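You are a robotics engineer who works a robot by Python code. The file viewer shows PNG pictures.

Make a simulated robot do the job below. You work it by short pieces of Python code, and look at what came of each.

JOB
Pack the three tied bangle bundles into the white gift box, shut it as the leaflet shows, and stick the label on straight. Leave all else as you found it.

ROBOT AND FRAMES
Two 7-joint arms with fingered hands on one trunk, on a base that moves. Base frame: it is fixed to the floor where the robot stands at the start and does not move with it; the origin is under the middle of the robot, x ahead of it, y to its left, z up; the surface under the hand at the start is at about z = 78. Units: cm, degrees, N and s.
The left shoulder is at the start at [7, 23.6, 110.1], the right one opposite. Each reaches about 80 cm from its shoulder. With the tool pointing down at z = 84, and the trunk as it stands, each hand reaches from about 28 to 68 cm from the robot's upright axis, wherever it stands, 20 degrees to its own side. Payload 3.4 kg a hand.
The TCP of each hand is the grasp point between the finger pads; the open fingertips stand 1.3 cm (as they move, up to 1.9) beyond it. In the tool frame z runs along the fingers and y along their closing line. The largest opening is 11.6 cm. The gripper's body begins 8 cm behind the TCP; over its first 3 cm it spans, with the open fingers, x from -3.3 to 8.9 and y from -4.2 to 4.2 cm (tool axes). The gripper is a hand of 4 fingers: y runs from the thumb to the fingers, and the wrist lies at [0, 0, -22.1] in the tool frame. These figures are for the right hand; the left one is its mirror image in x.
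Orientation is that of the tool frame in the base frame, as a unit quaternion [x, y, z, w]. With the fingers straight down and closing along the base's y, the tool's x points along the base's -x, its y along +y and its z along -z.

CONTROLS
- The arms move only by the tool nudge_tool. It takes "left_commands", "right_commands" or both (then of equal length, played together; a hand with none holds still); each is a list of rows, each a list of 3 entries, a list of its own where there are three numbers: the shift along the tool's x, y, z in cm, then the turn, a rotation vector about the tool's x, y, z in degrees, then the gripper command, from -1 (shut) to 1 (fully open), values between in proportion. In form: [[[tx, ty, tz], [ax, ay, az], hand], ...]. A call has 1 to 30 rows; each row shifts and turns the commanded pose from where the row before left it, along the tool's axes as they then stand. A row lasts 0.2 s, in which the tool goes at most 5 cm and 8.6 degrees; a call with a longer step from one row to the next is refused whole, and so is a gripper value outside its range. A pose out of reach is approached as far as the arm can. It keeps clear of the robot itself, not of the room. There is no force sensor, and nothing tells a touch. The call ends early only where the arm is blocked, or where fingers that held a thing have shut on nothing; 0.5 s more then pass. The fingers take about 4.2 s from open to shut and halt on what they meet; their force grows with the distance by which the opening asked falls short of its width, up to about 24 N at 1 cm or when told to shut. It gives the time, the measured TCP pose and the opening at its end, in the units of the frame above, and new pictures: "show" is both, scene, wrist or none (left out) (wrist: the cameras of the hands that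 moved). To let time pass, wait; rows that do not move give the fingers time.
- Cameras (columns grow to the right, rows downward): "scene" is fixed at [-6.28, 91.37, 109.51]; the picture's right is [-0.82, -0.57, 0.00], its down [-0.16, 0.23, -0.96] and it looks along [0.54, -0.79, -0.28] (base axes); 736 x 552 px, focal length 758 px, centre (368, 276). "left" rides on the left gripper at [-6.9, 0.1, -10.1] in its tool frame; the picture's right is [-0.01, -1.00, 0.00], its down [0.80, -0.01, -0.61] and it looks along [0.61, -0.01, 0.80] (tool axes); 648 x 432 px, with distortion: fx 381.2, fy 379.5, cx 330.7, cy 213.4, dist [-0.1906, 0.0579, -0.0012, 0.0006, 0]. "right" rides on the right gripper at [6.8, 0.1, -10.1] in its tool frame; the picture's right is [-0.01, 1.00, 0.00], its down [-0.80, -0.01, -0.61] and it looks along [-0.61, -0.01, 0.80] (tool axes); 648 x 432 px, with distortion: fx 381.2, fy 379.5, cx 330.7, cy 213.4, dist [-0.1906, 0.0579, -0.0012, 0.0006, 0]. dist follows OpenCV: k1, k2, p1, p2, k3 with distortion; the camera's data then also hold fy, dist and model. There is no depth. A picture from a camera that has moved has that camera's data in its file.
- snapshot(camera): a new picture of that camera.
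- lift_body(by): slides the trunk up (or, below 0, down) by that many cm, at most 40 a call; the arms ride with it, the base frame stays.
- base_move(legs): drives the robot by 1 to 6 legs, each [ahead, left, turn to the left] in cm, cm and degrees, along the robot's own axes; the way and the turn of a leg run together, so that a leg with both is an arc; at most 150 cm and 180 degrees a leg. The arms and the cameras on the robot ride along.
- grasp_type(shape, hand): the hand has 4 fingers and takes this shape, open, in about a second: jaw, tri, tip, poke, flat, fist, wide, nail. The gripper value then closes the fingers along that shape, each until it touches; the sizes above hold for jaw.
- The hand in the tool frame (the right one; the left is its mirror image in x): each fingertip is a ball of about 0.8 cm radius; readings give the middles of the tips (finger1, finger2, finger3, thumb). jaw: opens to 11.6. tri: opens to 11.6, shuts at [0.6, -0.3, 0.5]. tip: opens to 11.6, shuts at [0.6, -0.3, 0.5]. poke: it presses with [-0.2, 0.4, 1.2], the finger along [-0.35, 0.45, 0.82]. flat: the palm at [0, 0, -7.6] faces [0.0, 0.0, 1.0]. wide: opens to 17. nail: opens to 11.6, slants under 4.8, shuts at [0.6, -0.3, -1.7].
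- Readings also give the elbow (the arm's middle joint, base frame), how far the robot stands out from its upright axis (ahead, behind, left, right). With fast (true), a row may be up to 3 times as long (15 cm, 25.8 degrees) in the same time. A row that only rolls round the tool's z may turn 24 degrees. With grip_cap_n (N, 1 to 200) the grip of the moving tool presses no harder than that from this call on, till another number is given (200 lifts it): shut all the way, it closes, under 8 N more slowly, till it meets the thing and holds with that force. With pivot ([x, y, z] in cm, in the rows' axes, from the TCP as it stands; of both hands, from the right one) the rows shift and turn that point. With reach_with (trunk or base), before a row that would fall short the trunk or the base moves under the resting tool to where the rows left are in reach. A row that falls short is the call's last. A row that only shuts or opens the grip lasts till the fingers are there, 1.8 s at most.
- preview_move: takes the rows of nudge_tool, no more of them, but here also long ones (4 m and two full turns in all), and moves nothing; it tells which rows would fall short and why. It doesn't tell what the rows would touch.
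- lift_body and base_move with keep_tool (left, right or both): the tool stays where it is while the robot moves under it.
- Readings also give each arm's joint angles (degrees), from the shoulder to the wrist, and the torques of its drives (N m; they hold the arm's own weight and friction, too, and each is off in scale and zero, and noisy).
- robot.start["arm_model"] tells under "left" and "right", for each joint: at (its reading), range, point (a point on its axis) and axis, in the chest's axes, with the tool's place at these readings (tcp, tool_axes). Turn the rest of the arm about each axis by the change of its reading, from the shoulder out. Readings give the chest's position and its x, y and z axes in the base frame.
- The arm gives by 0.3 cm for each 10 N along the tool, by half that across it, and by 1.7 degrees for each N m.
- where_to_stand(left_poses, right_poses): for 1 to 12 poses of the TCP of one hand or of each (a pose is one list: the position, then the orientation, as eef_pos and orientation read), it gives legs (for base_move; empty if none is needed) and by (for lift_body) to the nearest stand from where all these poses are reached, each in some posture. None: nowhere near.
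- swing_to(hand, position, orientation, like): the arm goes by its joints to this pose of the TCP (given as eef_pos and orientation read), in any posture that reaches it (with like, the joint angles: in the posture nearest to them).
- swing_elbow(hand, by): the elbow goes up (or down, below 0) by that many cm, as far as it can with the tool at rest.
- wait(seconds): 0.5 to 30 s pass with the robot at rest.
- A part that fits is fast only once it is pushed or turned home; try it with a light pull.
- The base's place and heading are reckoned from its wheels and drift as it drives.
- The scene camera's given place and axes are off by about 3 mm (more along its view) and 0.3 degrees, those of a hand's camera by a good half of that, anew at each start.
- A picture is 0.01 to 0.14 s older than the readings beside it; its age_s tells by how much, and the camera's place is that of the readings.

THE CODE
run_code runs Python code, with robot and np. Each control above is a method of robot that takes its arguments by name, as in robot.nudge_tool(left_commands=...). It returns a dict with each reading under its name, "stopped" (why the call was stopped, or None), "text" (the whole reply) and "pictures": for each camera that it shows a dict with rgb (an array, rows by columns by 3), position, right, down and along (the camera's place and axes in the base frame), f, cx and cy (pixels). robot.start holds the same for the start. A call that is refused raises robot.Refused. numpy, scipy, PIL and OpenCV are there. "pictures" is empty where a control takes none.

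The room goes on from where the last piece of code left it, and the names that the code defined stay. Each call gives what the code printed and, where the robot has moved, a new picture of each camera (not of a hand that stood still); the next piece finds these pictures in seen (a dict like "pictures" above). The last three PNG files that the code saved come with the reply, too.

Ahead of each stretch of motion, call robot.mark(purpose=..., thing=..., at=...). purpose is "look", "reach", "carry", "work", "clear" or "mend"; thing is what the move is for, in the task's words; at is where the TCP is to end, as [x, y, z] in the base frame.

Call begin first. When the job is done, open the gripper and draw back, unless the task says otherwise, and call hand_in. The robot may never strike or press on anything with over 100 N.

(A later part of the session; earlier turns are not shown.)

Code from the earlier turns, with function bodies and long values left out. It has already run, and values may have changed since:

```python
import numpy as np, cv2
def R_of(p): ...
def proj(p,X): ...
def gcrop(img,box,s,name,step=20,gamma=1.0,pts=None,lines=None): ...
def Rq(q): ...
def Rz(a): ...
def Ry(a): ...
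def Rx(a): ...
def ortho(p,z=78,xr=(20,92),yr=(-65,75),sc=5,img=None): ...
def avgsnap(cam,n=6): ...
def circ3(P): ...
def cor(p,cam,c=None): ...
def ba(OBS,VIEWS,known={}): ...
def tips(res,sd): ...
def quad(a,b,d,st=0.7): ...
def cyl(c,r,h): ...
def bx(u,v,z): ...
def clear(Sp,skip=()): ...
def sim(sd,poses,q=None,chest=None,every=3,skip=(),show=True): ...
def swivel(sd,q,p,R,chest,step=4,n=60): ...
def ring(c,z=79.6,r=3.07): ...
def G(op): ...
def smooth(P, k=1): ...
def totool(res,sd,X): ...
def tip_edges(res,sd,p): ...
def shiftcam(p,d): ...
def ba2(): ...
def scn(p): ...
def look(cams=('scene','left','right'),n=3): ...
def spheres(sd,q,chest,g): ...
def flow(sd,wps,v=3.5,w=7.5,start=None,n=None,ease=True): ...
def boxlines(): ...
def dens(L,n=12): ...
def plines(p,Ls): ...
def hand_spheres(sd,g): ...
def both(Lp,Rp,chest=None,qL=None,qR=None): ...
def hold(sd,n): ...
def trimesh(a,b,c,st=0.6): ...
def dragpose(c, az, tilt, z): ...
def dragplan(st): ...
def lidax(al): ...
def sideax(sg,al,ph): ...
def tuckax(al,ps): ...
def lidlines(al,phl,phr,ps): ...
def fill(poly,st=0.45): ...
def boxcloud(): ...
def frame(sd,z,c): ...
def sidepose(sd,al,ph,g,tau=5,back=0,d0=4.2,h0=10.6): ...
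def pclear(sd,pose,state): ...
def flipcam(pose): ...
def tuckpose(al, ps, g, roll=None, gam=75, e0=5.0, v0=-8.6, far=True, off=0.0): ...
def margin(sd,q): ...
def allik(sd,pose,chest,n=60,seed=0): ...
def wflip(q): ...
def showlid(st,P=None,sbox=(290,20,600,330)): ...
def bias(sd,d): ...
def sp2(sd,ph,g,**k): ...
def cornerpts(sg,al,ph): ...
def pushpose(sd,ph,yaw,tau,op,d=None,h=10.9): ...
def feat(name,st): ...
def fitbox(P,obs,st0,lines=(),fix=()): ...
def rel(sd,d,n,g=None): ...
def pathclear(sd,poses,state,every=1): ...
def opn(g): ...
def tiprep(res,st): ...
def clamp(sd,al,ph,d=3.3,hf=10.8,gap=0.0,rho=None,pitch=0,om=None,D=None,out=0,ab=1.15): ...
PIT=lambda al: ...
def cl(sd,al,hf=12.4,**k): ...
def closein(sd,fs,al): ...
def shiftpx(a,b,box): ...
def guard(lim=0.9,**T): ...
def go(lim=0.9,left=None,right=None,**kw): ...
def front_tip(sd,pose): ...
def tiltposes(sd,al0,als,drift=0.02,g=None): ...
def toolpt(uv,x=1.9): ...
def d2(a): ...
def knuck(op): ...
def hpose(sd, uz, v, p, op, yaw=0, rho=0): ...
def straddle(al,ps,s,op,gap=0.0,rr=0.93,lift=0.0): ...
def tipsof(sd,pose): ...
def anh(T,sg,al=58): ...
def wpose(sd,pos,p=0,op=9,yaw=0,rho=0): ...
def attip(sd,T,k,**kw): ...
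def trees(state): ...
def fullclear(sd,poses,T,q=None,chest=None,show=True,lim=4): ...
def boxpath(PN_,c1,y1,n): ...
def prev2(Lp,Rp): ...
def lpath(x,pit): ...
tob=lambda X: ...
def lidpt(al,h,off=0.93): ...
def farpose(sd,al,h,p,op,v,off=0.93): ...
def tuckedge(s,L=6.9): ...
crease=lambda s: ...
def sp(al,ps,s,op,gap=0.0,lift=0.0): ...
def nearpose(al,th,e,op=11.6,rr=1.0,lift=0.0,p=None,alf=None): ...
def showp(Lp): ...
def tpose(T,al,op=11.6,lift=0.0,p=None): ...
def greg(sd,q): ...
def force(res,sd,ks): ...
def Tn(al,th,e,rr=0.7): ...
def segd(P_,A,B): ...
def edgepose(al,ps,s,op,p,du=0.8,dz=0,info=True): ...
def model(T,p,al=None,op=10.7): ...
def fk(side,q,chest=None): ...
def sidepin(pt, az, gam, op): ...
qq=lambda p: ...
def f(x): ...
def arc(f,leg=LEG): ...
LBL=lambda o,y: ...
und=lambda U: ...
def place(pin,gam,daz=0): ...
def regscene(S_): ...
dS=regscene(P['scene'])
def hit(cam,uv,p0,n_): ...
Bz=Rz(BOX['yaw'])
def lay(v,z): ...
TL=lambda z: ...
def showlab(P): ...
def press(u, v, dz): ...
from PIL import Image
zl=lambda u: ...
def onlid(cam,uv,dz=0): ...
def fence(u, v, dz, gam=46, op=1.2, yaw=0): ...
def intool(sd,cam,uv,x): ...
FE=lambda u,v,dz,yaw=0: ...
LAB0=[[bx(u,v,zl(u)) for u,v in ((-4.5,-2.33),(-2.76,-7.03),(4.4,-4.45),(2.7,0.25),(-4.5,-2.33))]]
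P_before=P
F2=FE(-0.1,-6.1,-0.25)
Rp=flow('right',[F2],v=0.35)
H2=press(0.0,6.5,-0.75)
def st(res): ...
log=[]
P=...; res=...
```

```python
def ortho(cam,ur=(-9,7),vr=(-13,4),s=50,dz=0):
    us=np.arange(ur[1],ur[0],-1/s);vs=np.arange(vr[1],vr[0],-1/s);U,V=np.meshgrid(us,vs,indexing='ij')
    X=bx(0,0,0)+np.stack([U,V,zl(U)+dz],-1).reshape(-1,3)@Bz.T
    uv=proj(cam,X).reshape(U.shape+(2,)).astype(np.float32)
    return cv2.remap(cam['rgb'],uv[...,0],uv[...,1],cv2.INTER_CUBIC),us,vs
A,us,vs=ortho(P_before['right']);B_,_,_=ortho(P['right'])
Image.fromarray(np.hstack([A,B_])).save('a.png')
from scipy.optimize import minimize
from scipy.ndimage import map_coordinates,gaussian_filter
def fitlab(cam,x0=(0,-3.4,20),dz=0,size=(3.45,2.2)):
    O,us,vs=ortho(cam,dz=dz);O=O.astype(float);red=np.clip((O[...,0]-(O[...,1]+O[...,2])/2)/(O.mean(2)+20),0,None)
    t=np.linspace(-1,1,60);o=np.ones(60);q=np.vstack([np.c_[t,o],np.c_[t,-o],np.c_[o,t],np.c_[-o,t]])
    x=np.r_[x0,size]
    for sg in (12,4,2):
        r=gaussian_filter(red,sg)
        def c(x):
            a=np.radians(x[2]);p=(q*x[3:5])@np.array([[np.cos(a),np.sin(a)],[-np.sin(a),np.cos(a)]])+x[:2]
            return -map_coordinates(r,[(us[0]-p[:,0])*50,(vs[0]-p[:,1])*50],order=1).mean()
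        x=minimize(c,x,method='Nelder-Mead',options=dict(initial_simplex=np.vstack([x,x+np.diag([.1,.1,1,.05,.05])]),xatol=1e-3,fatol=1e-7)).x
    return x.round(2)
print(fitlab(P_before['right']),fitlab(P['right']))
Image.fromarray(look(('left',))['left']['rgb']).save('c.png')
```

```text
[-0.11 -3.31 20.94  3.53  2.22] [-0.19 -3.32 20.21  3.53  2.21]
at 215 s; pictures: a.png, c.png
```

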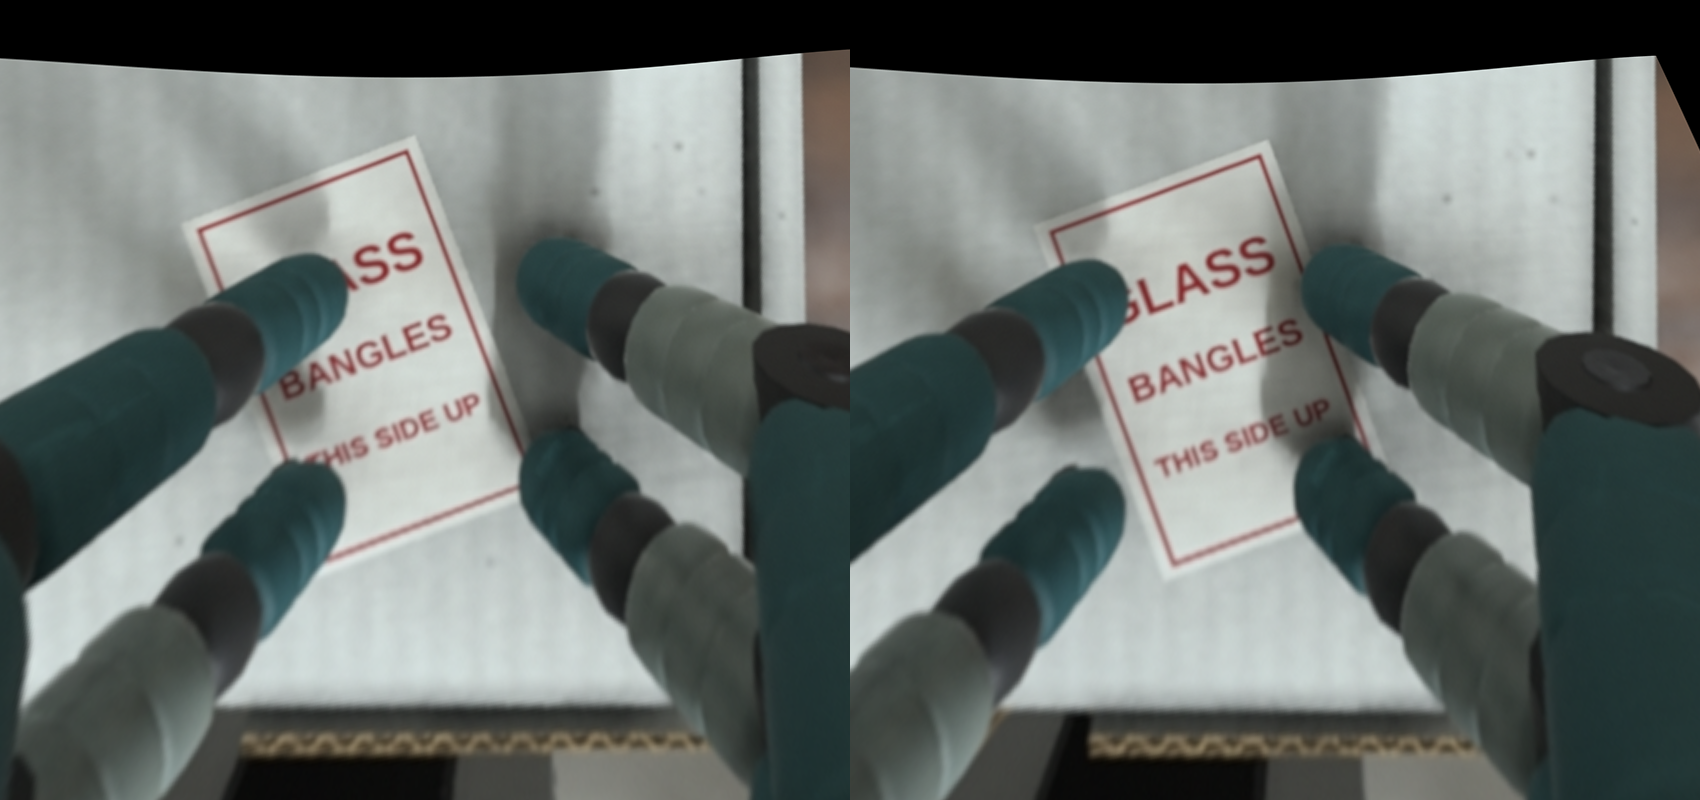

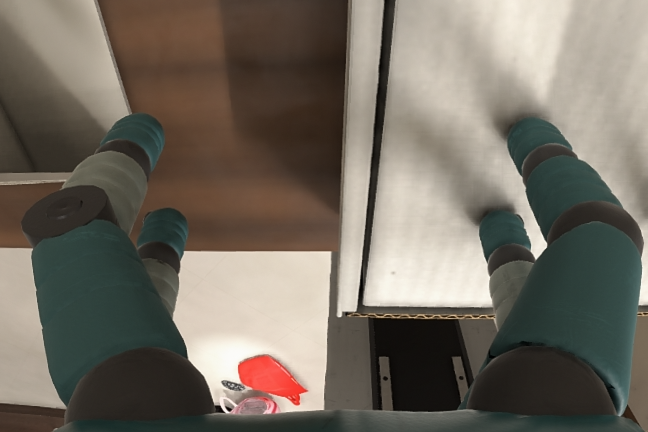

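```python
def nailoff(op,k=0):
    s=np.radians(np.interp(op,[0,1.2,3,10.7],[36,31,24,-5]))
    return np.array([1.9 if k==0 else -1.9,0.8+op/2+0.68*np.cos(s)-0.7*np.sin(s),0.5+0.68*np.sin(s)+0.7*np.cos(s)])
def nailp(uv,dz,az,gam,op=1.2,k=0):
    R=Bz@Ry(-1.2)@sidepin((0,0,0),az,gam,op)[1]
    return bx(uv[0],uv[1],zl(uv[0])+dz)-R@nailoff(op,k),R,G(op)
dirn=lambda a:np.array([np.cos(np.radians(a)),np.sin(np.radians(a))])
FR=np.array([4.3,-4.45]);AZ=122;dn=dirn(AZ);C0=FR-0.1*dirn(AZ-90)
N0=nailp(C0-0.9*dn,0.5,AZ,58);N1=nailp(C0-0.7*dn,-0.2,AZ,58)
up=FE(0.1,-6.2,0.7)
Rp=flow('right',[up,nailp((3.6,-5.9),1.1,106,70,2.0),N0],v=1.0,w=6.5)+[nailp(C0-0.8*dn,0.1,AZ,58),N1]
print(len(Rp),prev2(hold('left',len(Rp)),Rp));both(hold('left',len(Rp)),Rp)
print(np.array([tob(tipsof('right',q))[:,2].min() for q in Rp]).round(2))
print(tob(tipsof('right',N1)).round(2))
ex=Rp+flow('right',[nailp(C0+0.5*dn,-0.2,AZ,58),nailp(C0+0.5*dn,-0.2,AZ,44),nailp(C0+2*dn,2,AZ,44)],start=N1)
print(prev2(hold('left',len(ex)),ex));both(hold('left',3),ex[-3:]);guard(0.9,right=ex)
```

```text
every row is in reach
11 True
hand-hand [4.9 5.3 5.9 6.6 7.2 7.7 8.2 8.5 8.7 8.5 8.4]
[86.74 87.16 87.41 87.56 87.57 87.48 87.31 87.1  86.96 86.56 86.26]
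[[ 4.73 -5.36 86.32]
 [ 1.51 -7.38 86.26]
 [ 0.22 -5.36 87.71]
 [ 3.44 -3.35 87.78]]
every row is in reach
True
hand-hand [8.  7.6 6.8]
guard right 18.6 ik 0.0
at 215 s; pictures: scene
```

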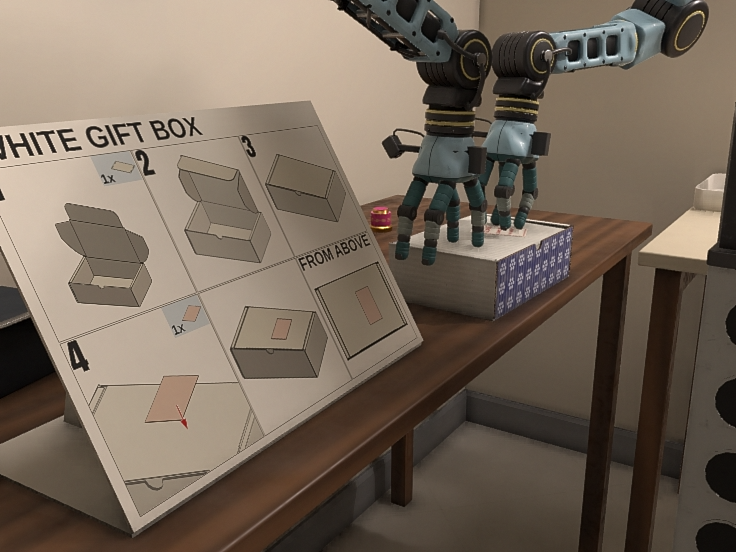

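```python
robot.mark(purpose='mend',thing='label',at=[float(x) for x in N1[0]])
res=go(right=Rp);st(res)
P=look();Sc=shiftcam(P['scene'],dS)
def nailat(res,k=0):
    ft=np.array(res['right_fingertips'])[k];op=2*(ft[1]-0.8);o=nailoff(op,k)-[1.9 if k==0 else -1.9,0.8+op/2,0.5]
    R=Rq(res['right_orientation']);c=np.array(res['right_eef_pos'])+R@(ft+o);return [c-0.55*R[:,0],c+0.55*R[:,0]]
def showr(P,res):
    gcrop(P['right']['rgb'],(200,40,460,290),5,'a.png',step=20,gamma=0.8,lines=plines(P['right'],[nailat(res,0),nailat(res,1)]))
    gcrop(P['scene']['rgb'],(450,195,540,250),13,'b.png',step=10)
showr(P,res);print(fitlab(P['right']),tob(np.array(nailat(res))).round(2))
```

```text
guard right 19.5 ik 0.0
t 217.5 stopped None chest [12.83, 0.52, 137.33] base [12.57, 0.5, -1.2]
left [38.1, 9.62, 86.83] err [ 0.02 -0.25  0.34] [-1.65 -0.12 -0.11] open 10.67 q [66.5, 27.1, -126.5, 113.8, -134.8, 62.9, 16.1] elbow [43.08, 34.28, 125.42]
right [40.35, -8.15, 87.51] err [0.02 0.23 0.07] [-0.13  0.05 -0.09] open 1.06 q [22.9, 44.1, -68.1, 101.7, -108.9, 61.1, -78.5] elbow [28.59, -40.44, 117.99]
L [[-1.83, 6.27, 86.07], [1.92, 6.29, 86.29]]
R [[4.76, -5.19, 86.48], [1.48, -7.11, 86.41], [0.21, -5.14, 87.79], [3.49, -3.14, 87.84]]
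[[1.88, 1.39, 0.4], [-1.92, 1.31, 0.46], [-1.93, -1.41, 0.49], [1.91, -1.38, 0.49]]
(array([  1.4,  -2.1, -11.6]), array([-0.5,  0.1,  0.3, -0. , -0. ,  0.1, -0.1])) (array([ 0.9,  1.4, -5.8]), array([-0.3,  1.2, -0.2,  0.3,  0.1, -0.2,  0.1]))
[-0.2  -3.35 20.37  3.54  2.23] [[ 4.14 -5.21 85.54]
 [ 5.07 -4.63 85.56]]
at 218 s; pictures: scene, right, a.png, b.png
```

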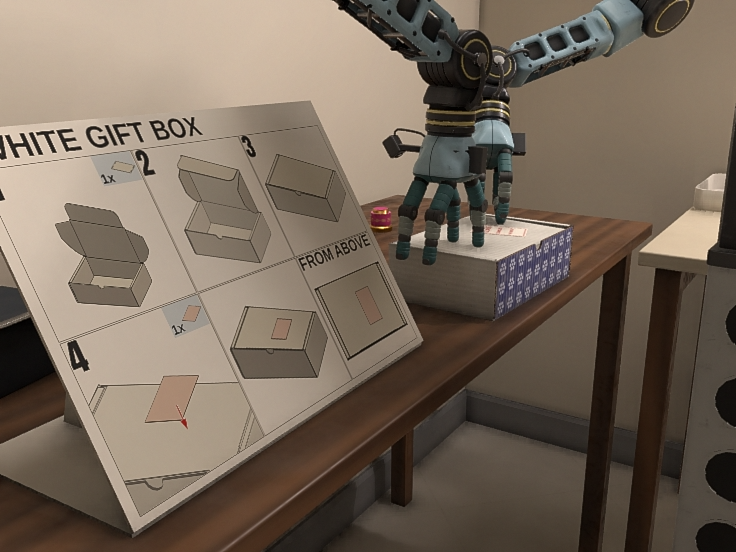

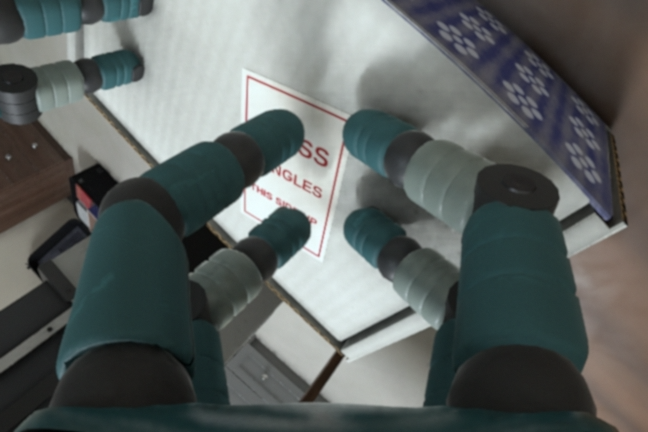

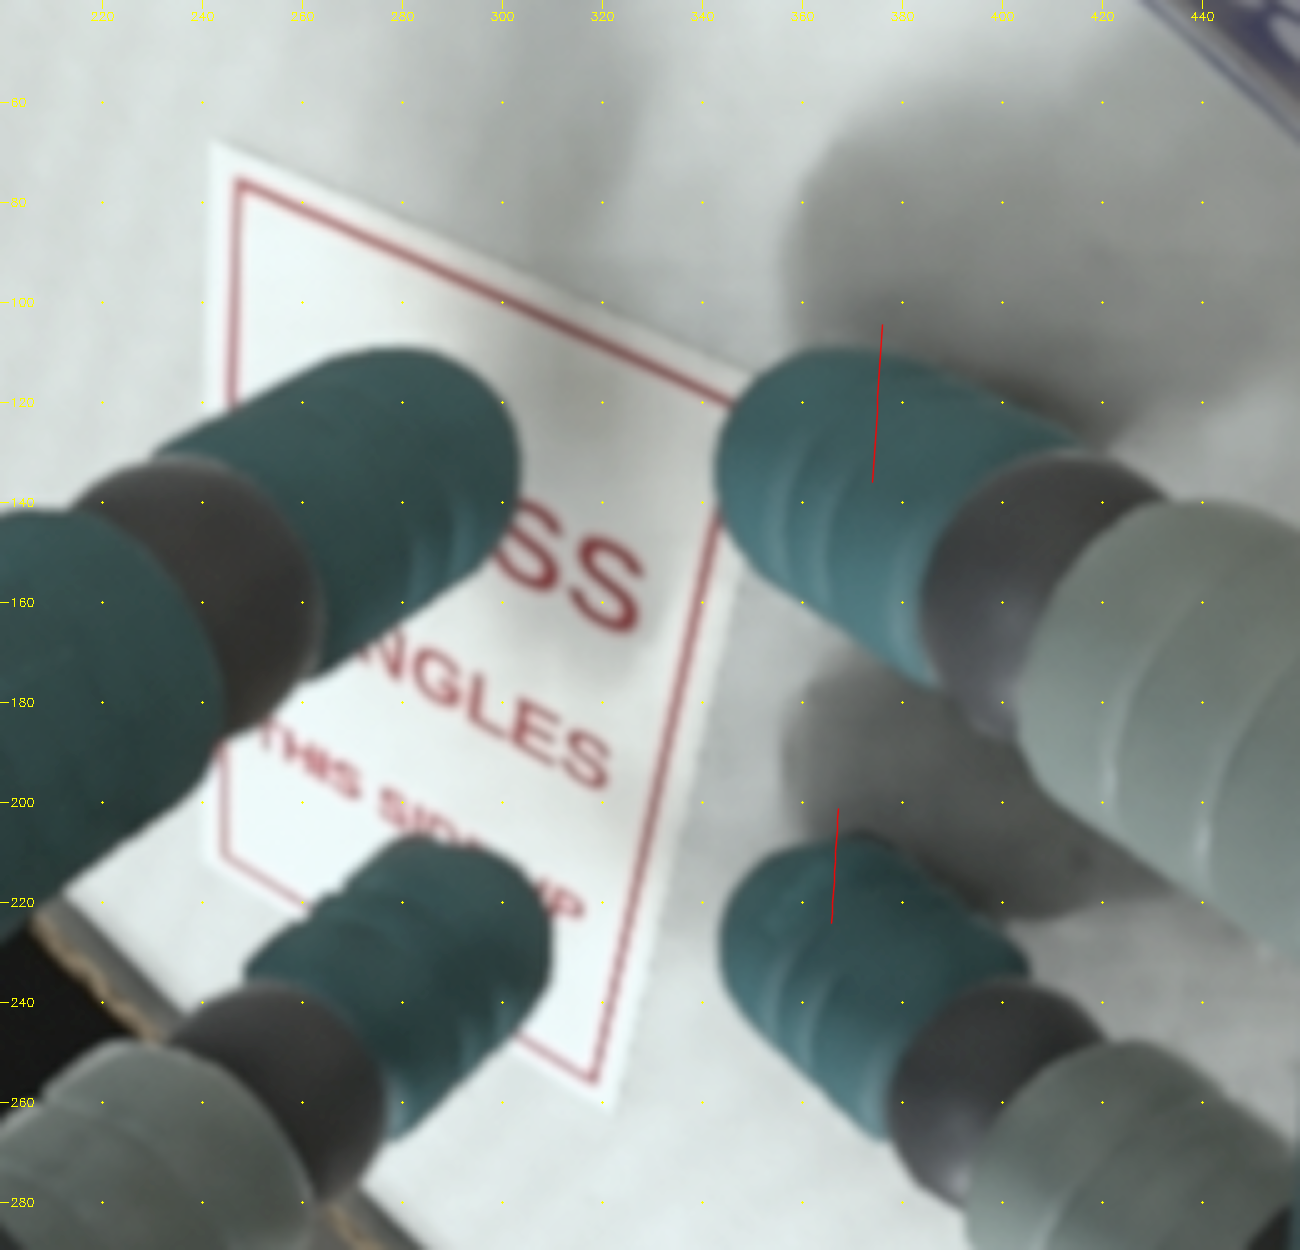

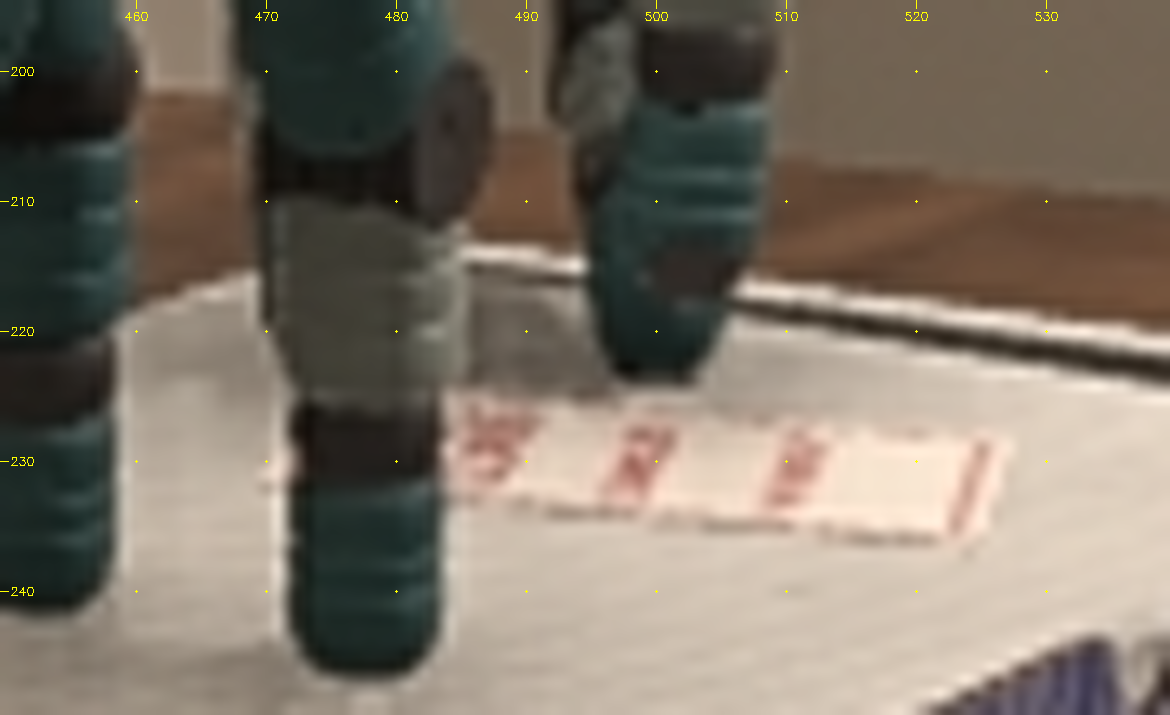

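```python
N2=nailp(C0+0.3*dn,-0.28,AZ,54)
robot.mark(purpose='mend',thing='label',at=[float(x) for x in N2[0]])
res=go(right=flow('right',[N2],n=5));st(res)
def prog(res):
    return [(round(float((tob(np.mean(nailat(res,k),0))[:2]-C0)@dn),2),round(float(tob(np.mean(nailat(res,k),0))[2]-zl(tob(np.mean(nailat(res,k),0))[0])),2)) for k in (0,1)]
P=look(('scene','right'));showr(P,res);print(fitlab(P['right']),prog(res))
```

```text
guard right 19.1 ik 0.0
t 219.2 stopped None chest [12.88, 0.41, 137.4] base [12.58, 0.49, -1.2]
left [38.11, 9.57, 86.84] err [ 0.03 -0.3   0.35] [-1.42 -0.   -0.22] open 10.62 q [66.5, 27.2, -126.5, 113.8, -134.8, 62.9, 16.1] elbow [43.08, 34.28, 125.42]
right [40.25, -7.81, 87.81] err [ 0.36 -0.16  0.42] [-0.15 -0.46 -0.44] open 1.14 q [22.0, 43.9, -67.1, 100.1, -104.4, 60.1, -82.5] elbow [28.19, -40.29, 117.78]
L [[-1.83, 6.23, 86.06], [1.84, 6.27, 86.2]]
R [[4.7, -4.81, 86.62], [1.35, -6.71, 86.57], [0.12, -4.81, 88.17], [3.4, -2.82, 88.24]]
[[1.94, 1.5, 0.46], [-1.91, 1.36, 0.51], [-1.93, -1.41, 0.49], [1.91, -1.38, 0.49]]
(array([  1.2,  -2.3, -10.3]), array([-0.6, -0.2,  0.5, -0.2,  0.1,  0.1, -0.1])) (array([ -1.7,   5.4, -10.2]), array([-0.2,  1.1, -0.2,  0.3,  0. , -0.1,  0.1]))
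[-0.35 -3.35 20.25  3.54  2.23] [(-0.17, 0.11), (0.02, 0.14)]
at 219 s; pictures: scene, right, a.png, b.png
```

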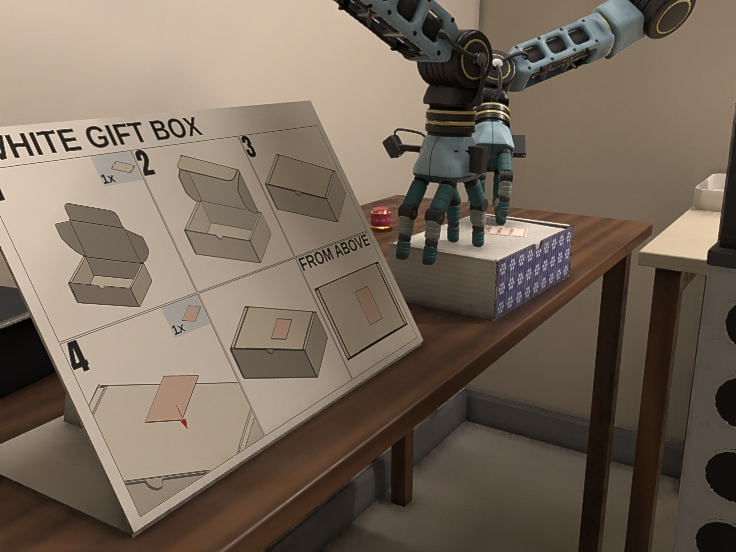

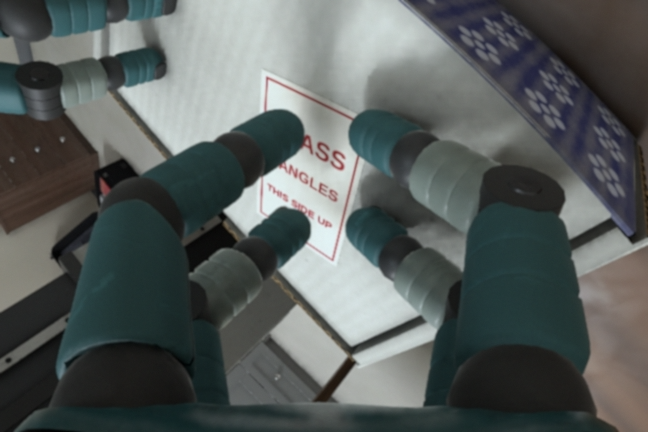

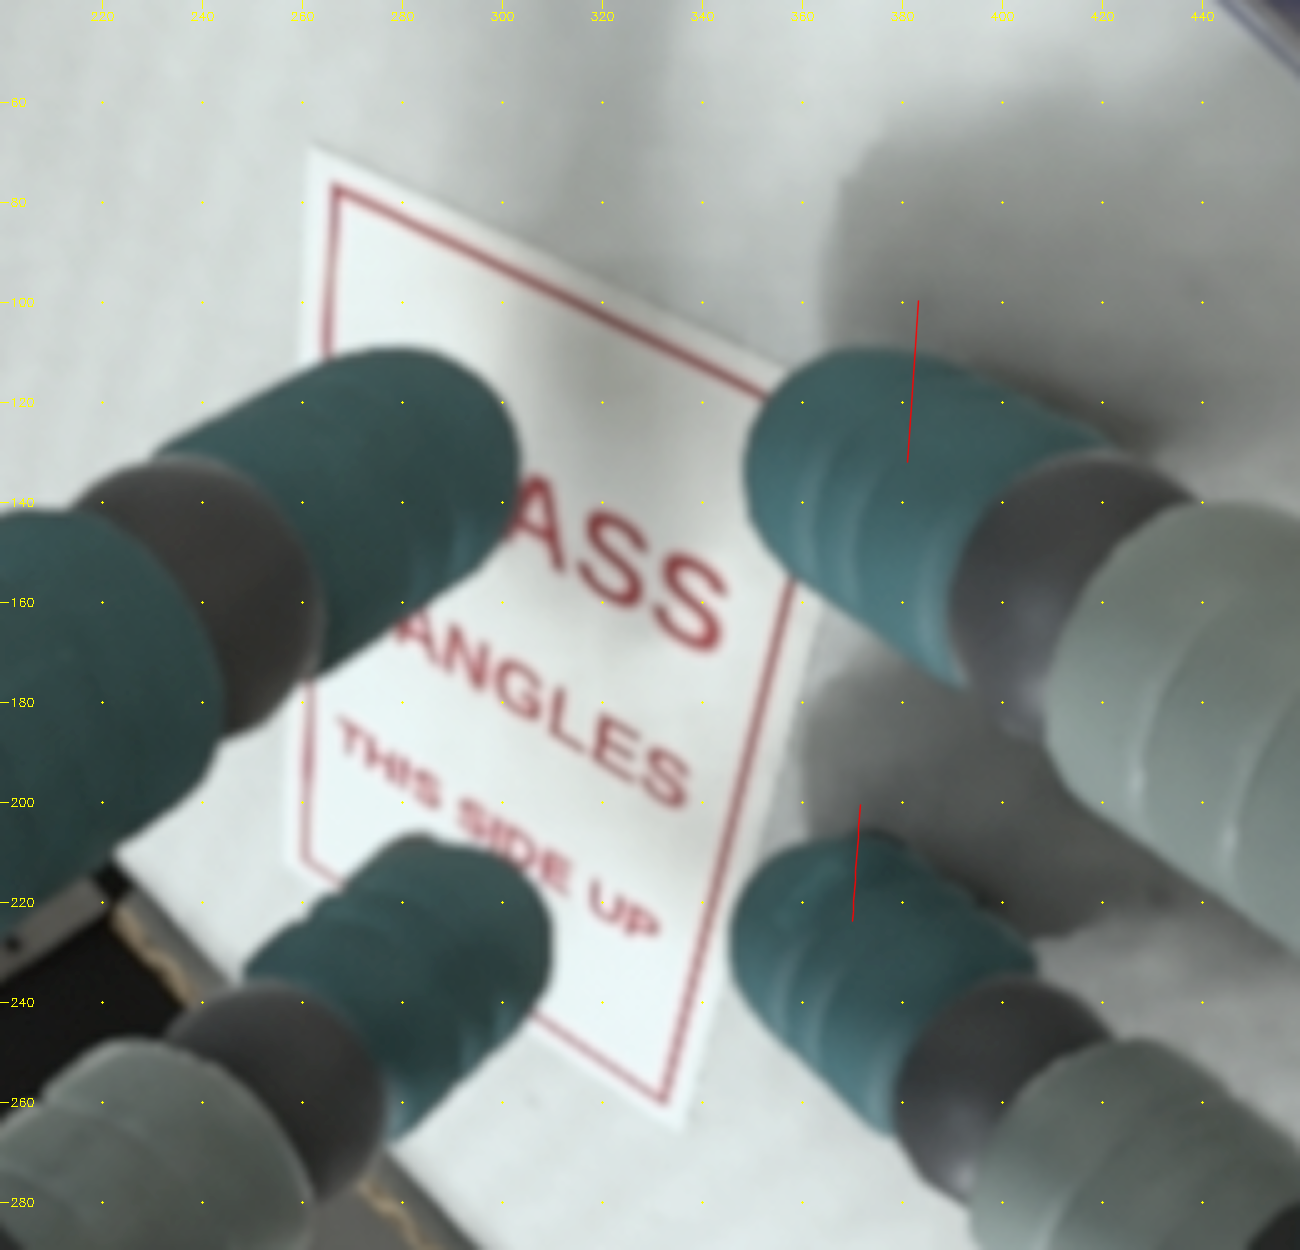

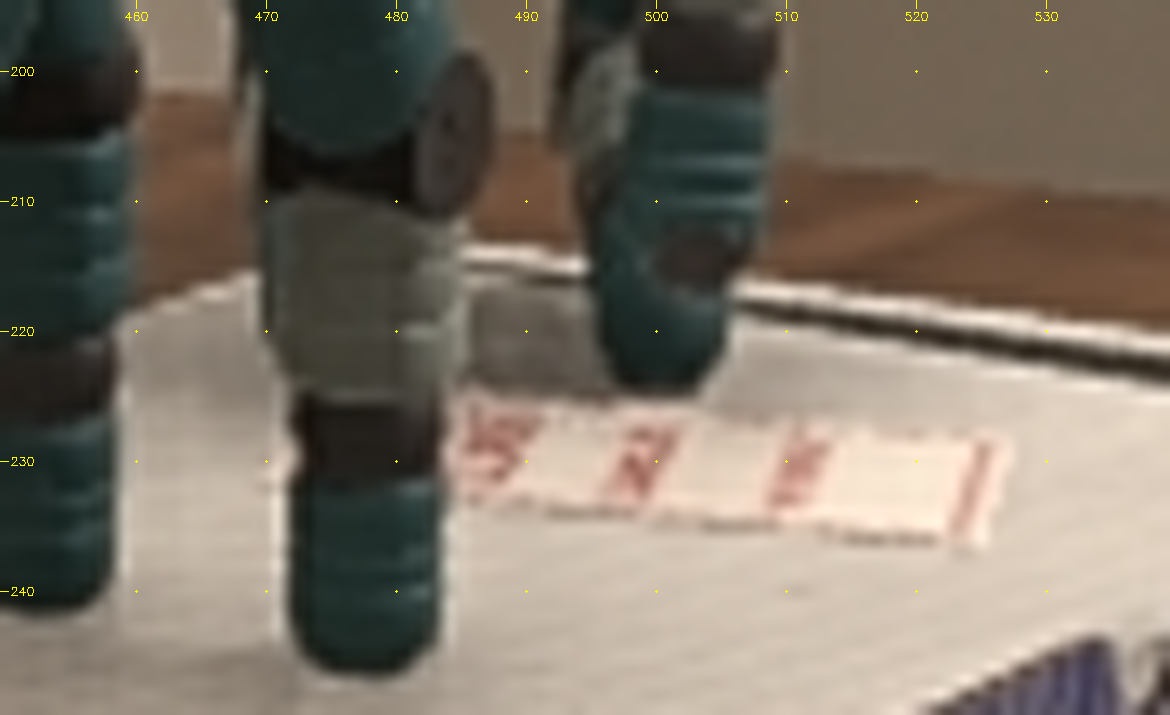

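```python
def labpose(cam,x0=(-0.2,-3.35,20.3),size=(3.535,2.225)):
    I=cam['rgb'].astype(float);red=np.clip((I[...,0]-(I[...,1]+I[...,2])/2)/(I.mean(2)+20),0,None)
    t=np.linspace(-1,1,120);o=np.ones(120);q=np.vstack([np.c_[t,o],np.c_[t,-o],np.c_[o,t],np.c_[-o,t]])*size;q=np.c_[q,np.zeros(len(q))]
    f=fitlab(cam,x0);x=np.array([f[0],f[1],0,0,0,f[2]],float)
    def pose(x): return bx(x[0],x[1],zl(x[0])+x[2]),Bz@Ry(-1.2+x[4])@Rx(x[3])@Rz(x[5])
    for sg in (2,0.8):
        r=gaussian_filter(red,sg)
        def c(x):
            p,R=pose(x);uv=proj(cam,p+q@R.T);return -map_coordinates(r,[uv[:,1],uv[:,0]],order=3,prefilter=False).mean()+2e-4*(x[3]**2+x[4]**2)
        for it in range(2): x=minimize(c,x,method='Nelder-Mead',options=dict(initial_simplex=np.vstack([x,x+np.diag([.05,.05,.05,.5,.5,.5])]),xatol=1e-3,fatol=1e-8,maxfev=3000)).x
    return x,pose(x)
def rel2lab(cam,res):
    x,(p,R)=labpose(cam);T=(tips(res,'right')-p)@R
    print('label',x.round(2),'tips in label frame',T[:2].round(2).tolist());return T
_=rel2lab(P['right'],res);res_N2=res;P_N2=P
import json,glob
fs=sorted(glob.glob('pics/*_right.json'),key=lambda s:int(s.split('/')[1].split('_')[0]))[-40:]
print(fs[-1],open(fs[-1]).read()[:600])
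for f in fs: print(f,np.round(json.load(open(f))['position'],2))
```

```text
label [-0.31 -3.36  0.03 -0.09 -0.07 20.28] tips in label frame [[4.22, -3.11, 0.98], [0.42, -3.72, 1.0]]
pics/812_right.json {"position": [48.8, -9.46, 95.98], "right": [0.4155, -0.7054, -0.5744], "down": [-0.5231, -0.7019, 0.4835], "along": [-0.7441, 0.0996, -0.6606], "f": 381.2, "cx": 330.7, "cy": 213.4, "fy": 379.5, "dist": [-0.1906, 0.0579, -0.0012, 0.0006, 0], "model": "radial", "age_s": 0.043}
pics/707_right.json [ 39.54 -11.32  95.23]
pics/708_right.json [ 39.54 -11.32  95.23]
pics/717_right.json [ 39.53 -11.33  95.22]
pics/718_right.json [ 39.53 -11.33  95.22]
pics/719_right.json [ 39.53 -11.33  95.22]
pics/720_right.json [ 39.53 -11.33  95.22]
pics/727_right.json [ 39.53 -11.33  95.22]
pics/728_right.json [ 39.53 -11.33  95.22]
pics/729_right.json [ 39.53 -11.33  95.22]
pics/738_right.json [ 39.37 -17.92  95.72]
pics/739_right.json [ 39.37 -17.92  95.72]
pics/740_right.json [ 39.37 -17.92  95.72]
pics/741_right.json [ 39.37 -17.92  95.72]
pics/743_right.json [ 39.37 -17.92  95.72]
pics/746_right.json [ 39.37 -17.92  95.72]
pics/754_right.json [44.27 -9.54 97.33]
pics/755_right.json [44.27 -9.54 97.33]
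pics/756_right.json [44.27 -9.54 97.33]
pics/757_right.json [44.27 -9.54 97.33]
pics/765_right.json [44.36 -8.53 97.43]
pics/766_right.json [44.36 -8.53 97.43]
pics/767_right.json [44.36 -8.53 97.43]
pics/768_right.json [44.36 -8.53 97.43]
pics/776_right.json [44.35 -8.58 97.42]
pics/777_right.json [44.35 -8.58 97.42]
pics/778_right.json [44.35 -8.58 97.42]
pics/779_right.json [44.35 -8.58 97.42]
pics/784_right.json [44.2  -8.14 97.35]
pics/785_right.json [44.2  -8.14 97.35]
pics/786_right.json [44.2  -8.14 97.35]
pics/787_right.json [44.2  -8.14 97.35]
pics/793_right.json [44.2  -8.14 97.35]
pics/801_right.json [48.92 -9.36 96.23]
pics/802_right.json [48.92 -9.36 96.23]
pics/803_right.json [48.92 -9.36 96.23]
pics/804_right.json [48.92 -9.36 96.23]
pics/809_right.json [48.8  -9.46 95.98]
pics/810_right.json [48.8  -9.46 95.98]
pics/811_right.json [48.8  -9.46 95.98]
pics/812_right.json [48.8  -9.46 95.98]
at 219 s; pictures: none, as the robot has not moved
```

```python
def loadp(ids,cam='right'):
    p=json.load(open(f'pics/{ids[0]}_{cam}.json'));p={k:(np.array(v) if isinstance(v,list) else v) for k,v in p.items()}
    p['rgb']=np.mean([np.array(Image.open(f'pics/{i}_{cam}.png').convert('RGB')) for i in ids],0).round().astype('uint8');return cor(p,cam)
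Rc=R_of(P['right']);Rt=Rq(res['right_orientation']);Rct=Rc.T@Rt;tct=Rc.T@(np.array(res['right_eef_pos'])-P['right']['position'])
for nm,ids,ft in (('land33',(754,755,756),[[1.9,2.3,0.5],[-1.9,2.3,0.5]]),('5N',(765,766,767),[[1.9,2.3,0.5],[-1.9,3.08,0.5]]),('12N',(776,777,778),[[1.87,2.3,0.52],[-1.89,2.68,0.54]]),('slip',(784,785,786),[[1.9,2.33,0.5],[-1.9,2.23,0.5]]),('land63',(801,802,803),[[1.9,1.35,0.46],[-1.9,1.32,0.47]]),('now',(809,810,811),[[1.92,1.5,0.47],[-1.9,1.38,0.5]])):
    c=loadp(ids);x,(p,R)=labpose(c);W=c['position']+(tct+np.array(ft)@Rct.T)@R_of(c).T
    print(nm,x.round(2),((W-p)@R).round(2).tolist())
```

```text
land33 [-0.12 -3.31 -0.02 -0.19 -0.05 20.94] [[0.62, -4.45, 1.09], [-2.94, -3.1, 1.07]]
5N [-0.1  -3.65  0.01 -0.04  0.03 21.01] [[1.03, -3.37, 1.21], [-2.8, -2.78, 1.1]]
12N [-0.11 -3.52 -0.02 -0.11 -0.01 20.89] [[0.91, -3.6, 1.21], [-2.75, -2.65, 1.15]]
slip [-0.21 -3.31 -0.03 -0.2   0.1  20.24] [[1.11, -3.15, 1.15], [-2.43, -1.74, 1.14]]
land63 [-0.15 -3.36  0.05 -0.05 -0.2  20.32] [[4.22, -3.52, 1.0], [0.49, -4.26, 1.01]]
now [-0.31 -3.36  0.03 -0.09 -0.07 20.28] [[4.2, -3.11, 0.97], [0.43, -3.74, 1.0]]
at 219 s; pictures: none, as the robot has not moved
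```

```python
N3=nailp(C0+0.7*dn,-0.28,AZ,55)
robot.mark(purpose='mend',thing='label',at=[float(x) for x in N3[0]])
res=go(right=flow('right',[N3],n=3));st(res)
P=look(('scene','right'));showr(P,res);_=rel2lab(P['right'],res)
```

```text
guard right 19.2 ik 0.0
t 220.7 stopped None chest [12.83, 0.28, 137.29] base [12.57, 0.5, -1.2]
left [38.1, 9.57, 86.88] err [ 0.02 -0.3   0.39] [-1.54 -0.35 -0.  ] open 10.86 q [66.5, 27.4, -126.6, 114.1, -135.3, 62.9, 16.4] elbow [42.78, 34.2, 125.5]
right [40.12, -7.66, 87.68] err [ 0.45 -0.39  0.3 ] [-0.38 -0.62 -0.45] open 1.15 q [22.2, 43.9, -67.6, 101.2, -106.7, 60.2, -80.2] elbow [28.09, -40.43, 117.63]
L [[-1.81, 6.22, 86.1], [1.82, 6.24, 86.25]]
R [[4.58, -4.72, 86.55], [1.26, -6.64, 86.53], [-0.02, -4.66, 88.01], [3.26, -2.67, 88.08]]
[[1.92, 1.5, 0.41], [-1.91, 1.38, 0.41], [-1.93, -1.41, 0.49], [1.91, -1.38, 0.49]]
(array([  1.3,  -4.9, -13.6]), array([-0.4,  0.6,  0.1,  0.1, -0.1, -0. , -0.1])) (array([ -4.1,  12. , -13.7]), array([-0.3,  1.4, -0.3,  0.6, -0. , -0.2,  0.2]))
label [-0.26 -3.37  0.05 -0.   -0.17 20.42] tips in label frame [[4.08, -2.97, 0.89], [0.31, -3.61, 0.94]]
at 221 s; pictures: scene, a.png, b.png
```

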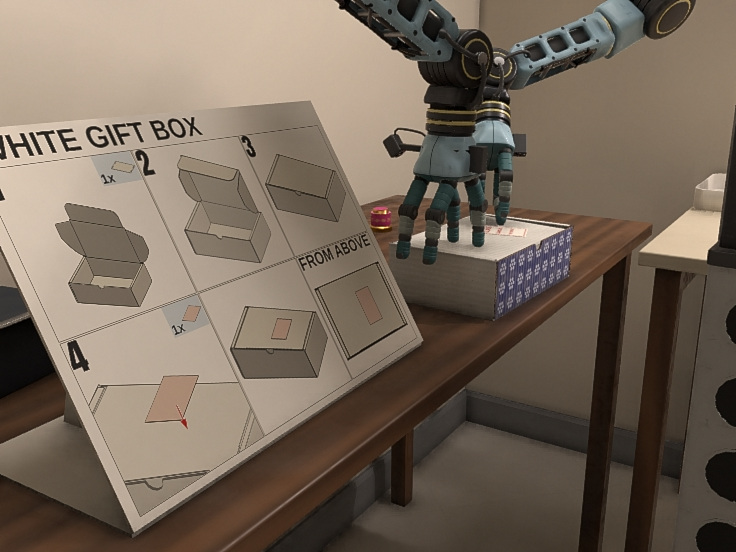

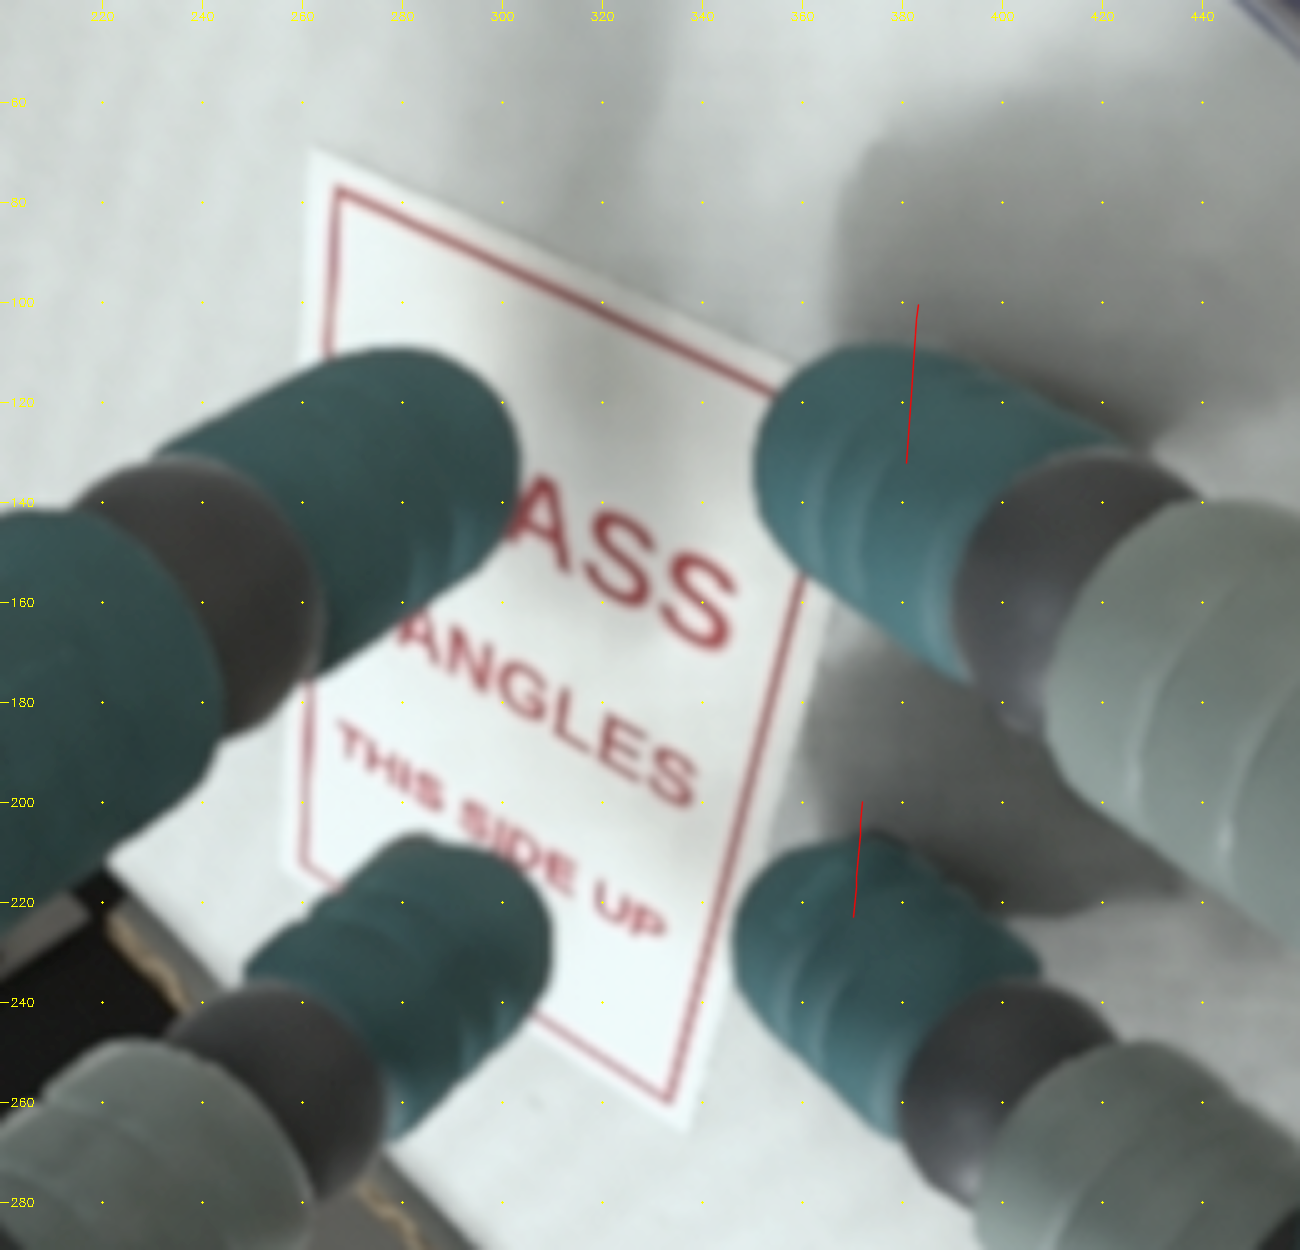

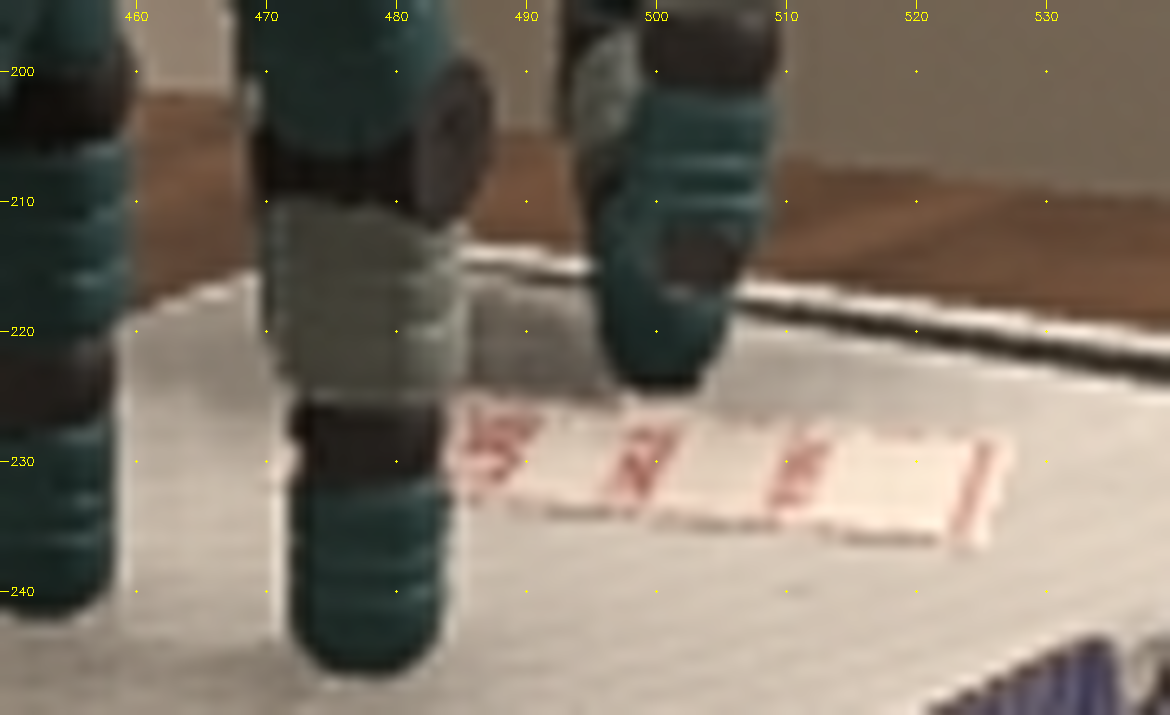

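```python
Rp=[nailp(C0+0.72*dn,-0.15,AZ,49),nailp(C0+0.72*dn,0.4,AZ,45),nailp(C0+0.7*dn,0.8,AZ,45)]
robot.mark(purpose='mend',thing='label',at=[float(x) for x in Rp[-1][0]])
res=go(right=Rp);st(res)
P=look(('scene','right'));showr(P,res);_=rel2lab(P['right'],res)
```

```text
guard right 18.9 ik 0.0
t 222.0 stopped None chest [12.98, 0.55, 137.33] base [12.57, 0.51, -1.2]
left [38.12, 9.76, 86.94] err [ 0.04 -0.11  0.45] [-1.54 -0.23 -0.11] open 10.78 q [66.5, 27.2, -126.6, 114.1, -135.1, 63.0, 16.4] elbow [42.95, 34.01, 125.71]
right [40.0, -7.63, 88.44] err [ 0.14 -0.04 -0.08] [-0.4  -0.16 -0.3 ] open 1.06 q [20.9, 43.6, -64.2, 95.0, -91.7, 61.7, -93.6] elbow [28.13, -40.04, 117.4]
L [[-1.88, 6.33, 86.35], [1.87, 6.31, 86.25]]
R [[4.22, -4.51, 86.91], [1.01, -6.35, 87.03], [-0.1, -4.71, 89.03], [3.18, -2.71, 89.08]]
[[1.81, 1.62, 0.61], [-1.88, 1.4, 0.56], [-1.93, -1.41, 0.49], [1.91, -1.38, 0.49]]
(array([  2.1,  -4.4, -11.5]), array([-0.6, -0.6,  0.5, -0.2,  0.1,  0.1, -0.1])) (array([-1.7,  2.6, -1.4]), array([-0.7,  1.2, -0.1,  0.6, -0. , -0.2,  0.2]))
label [-0.54 -3.03  0.08 -0.34 -0.35 19.81] tips in label frame [[4.0, -3.03, 1.2], [0.37, -3.67, 1.41]]
at 222 s; pictures: scene, right, a.png, b.png
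```

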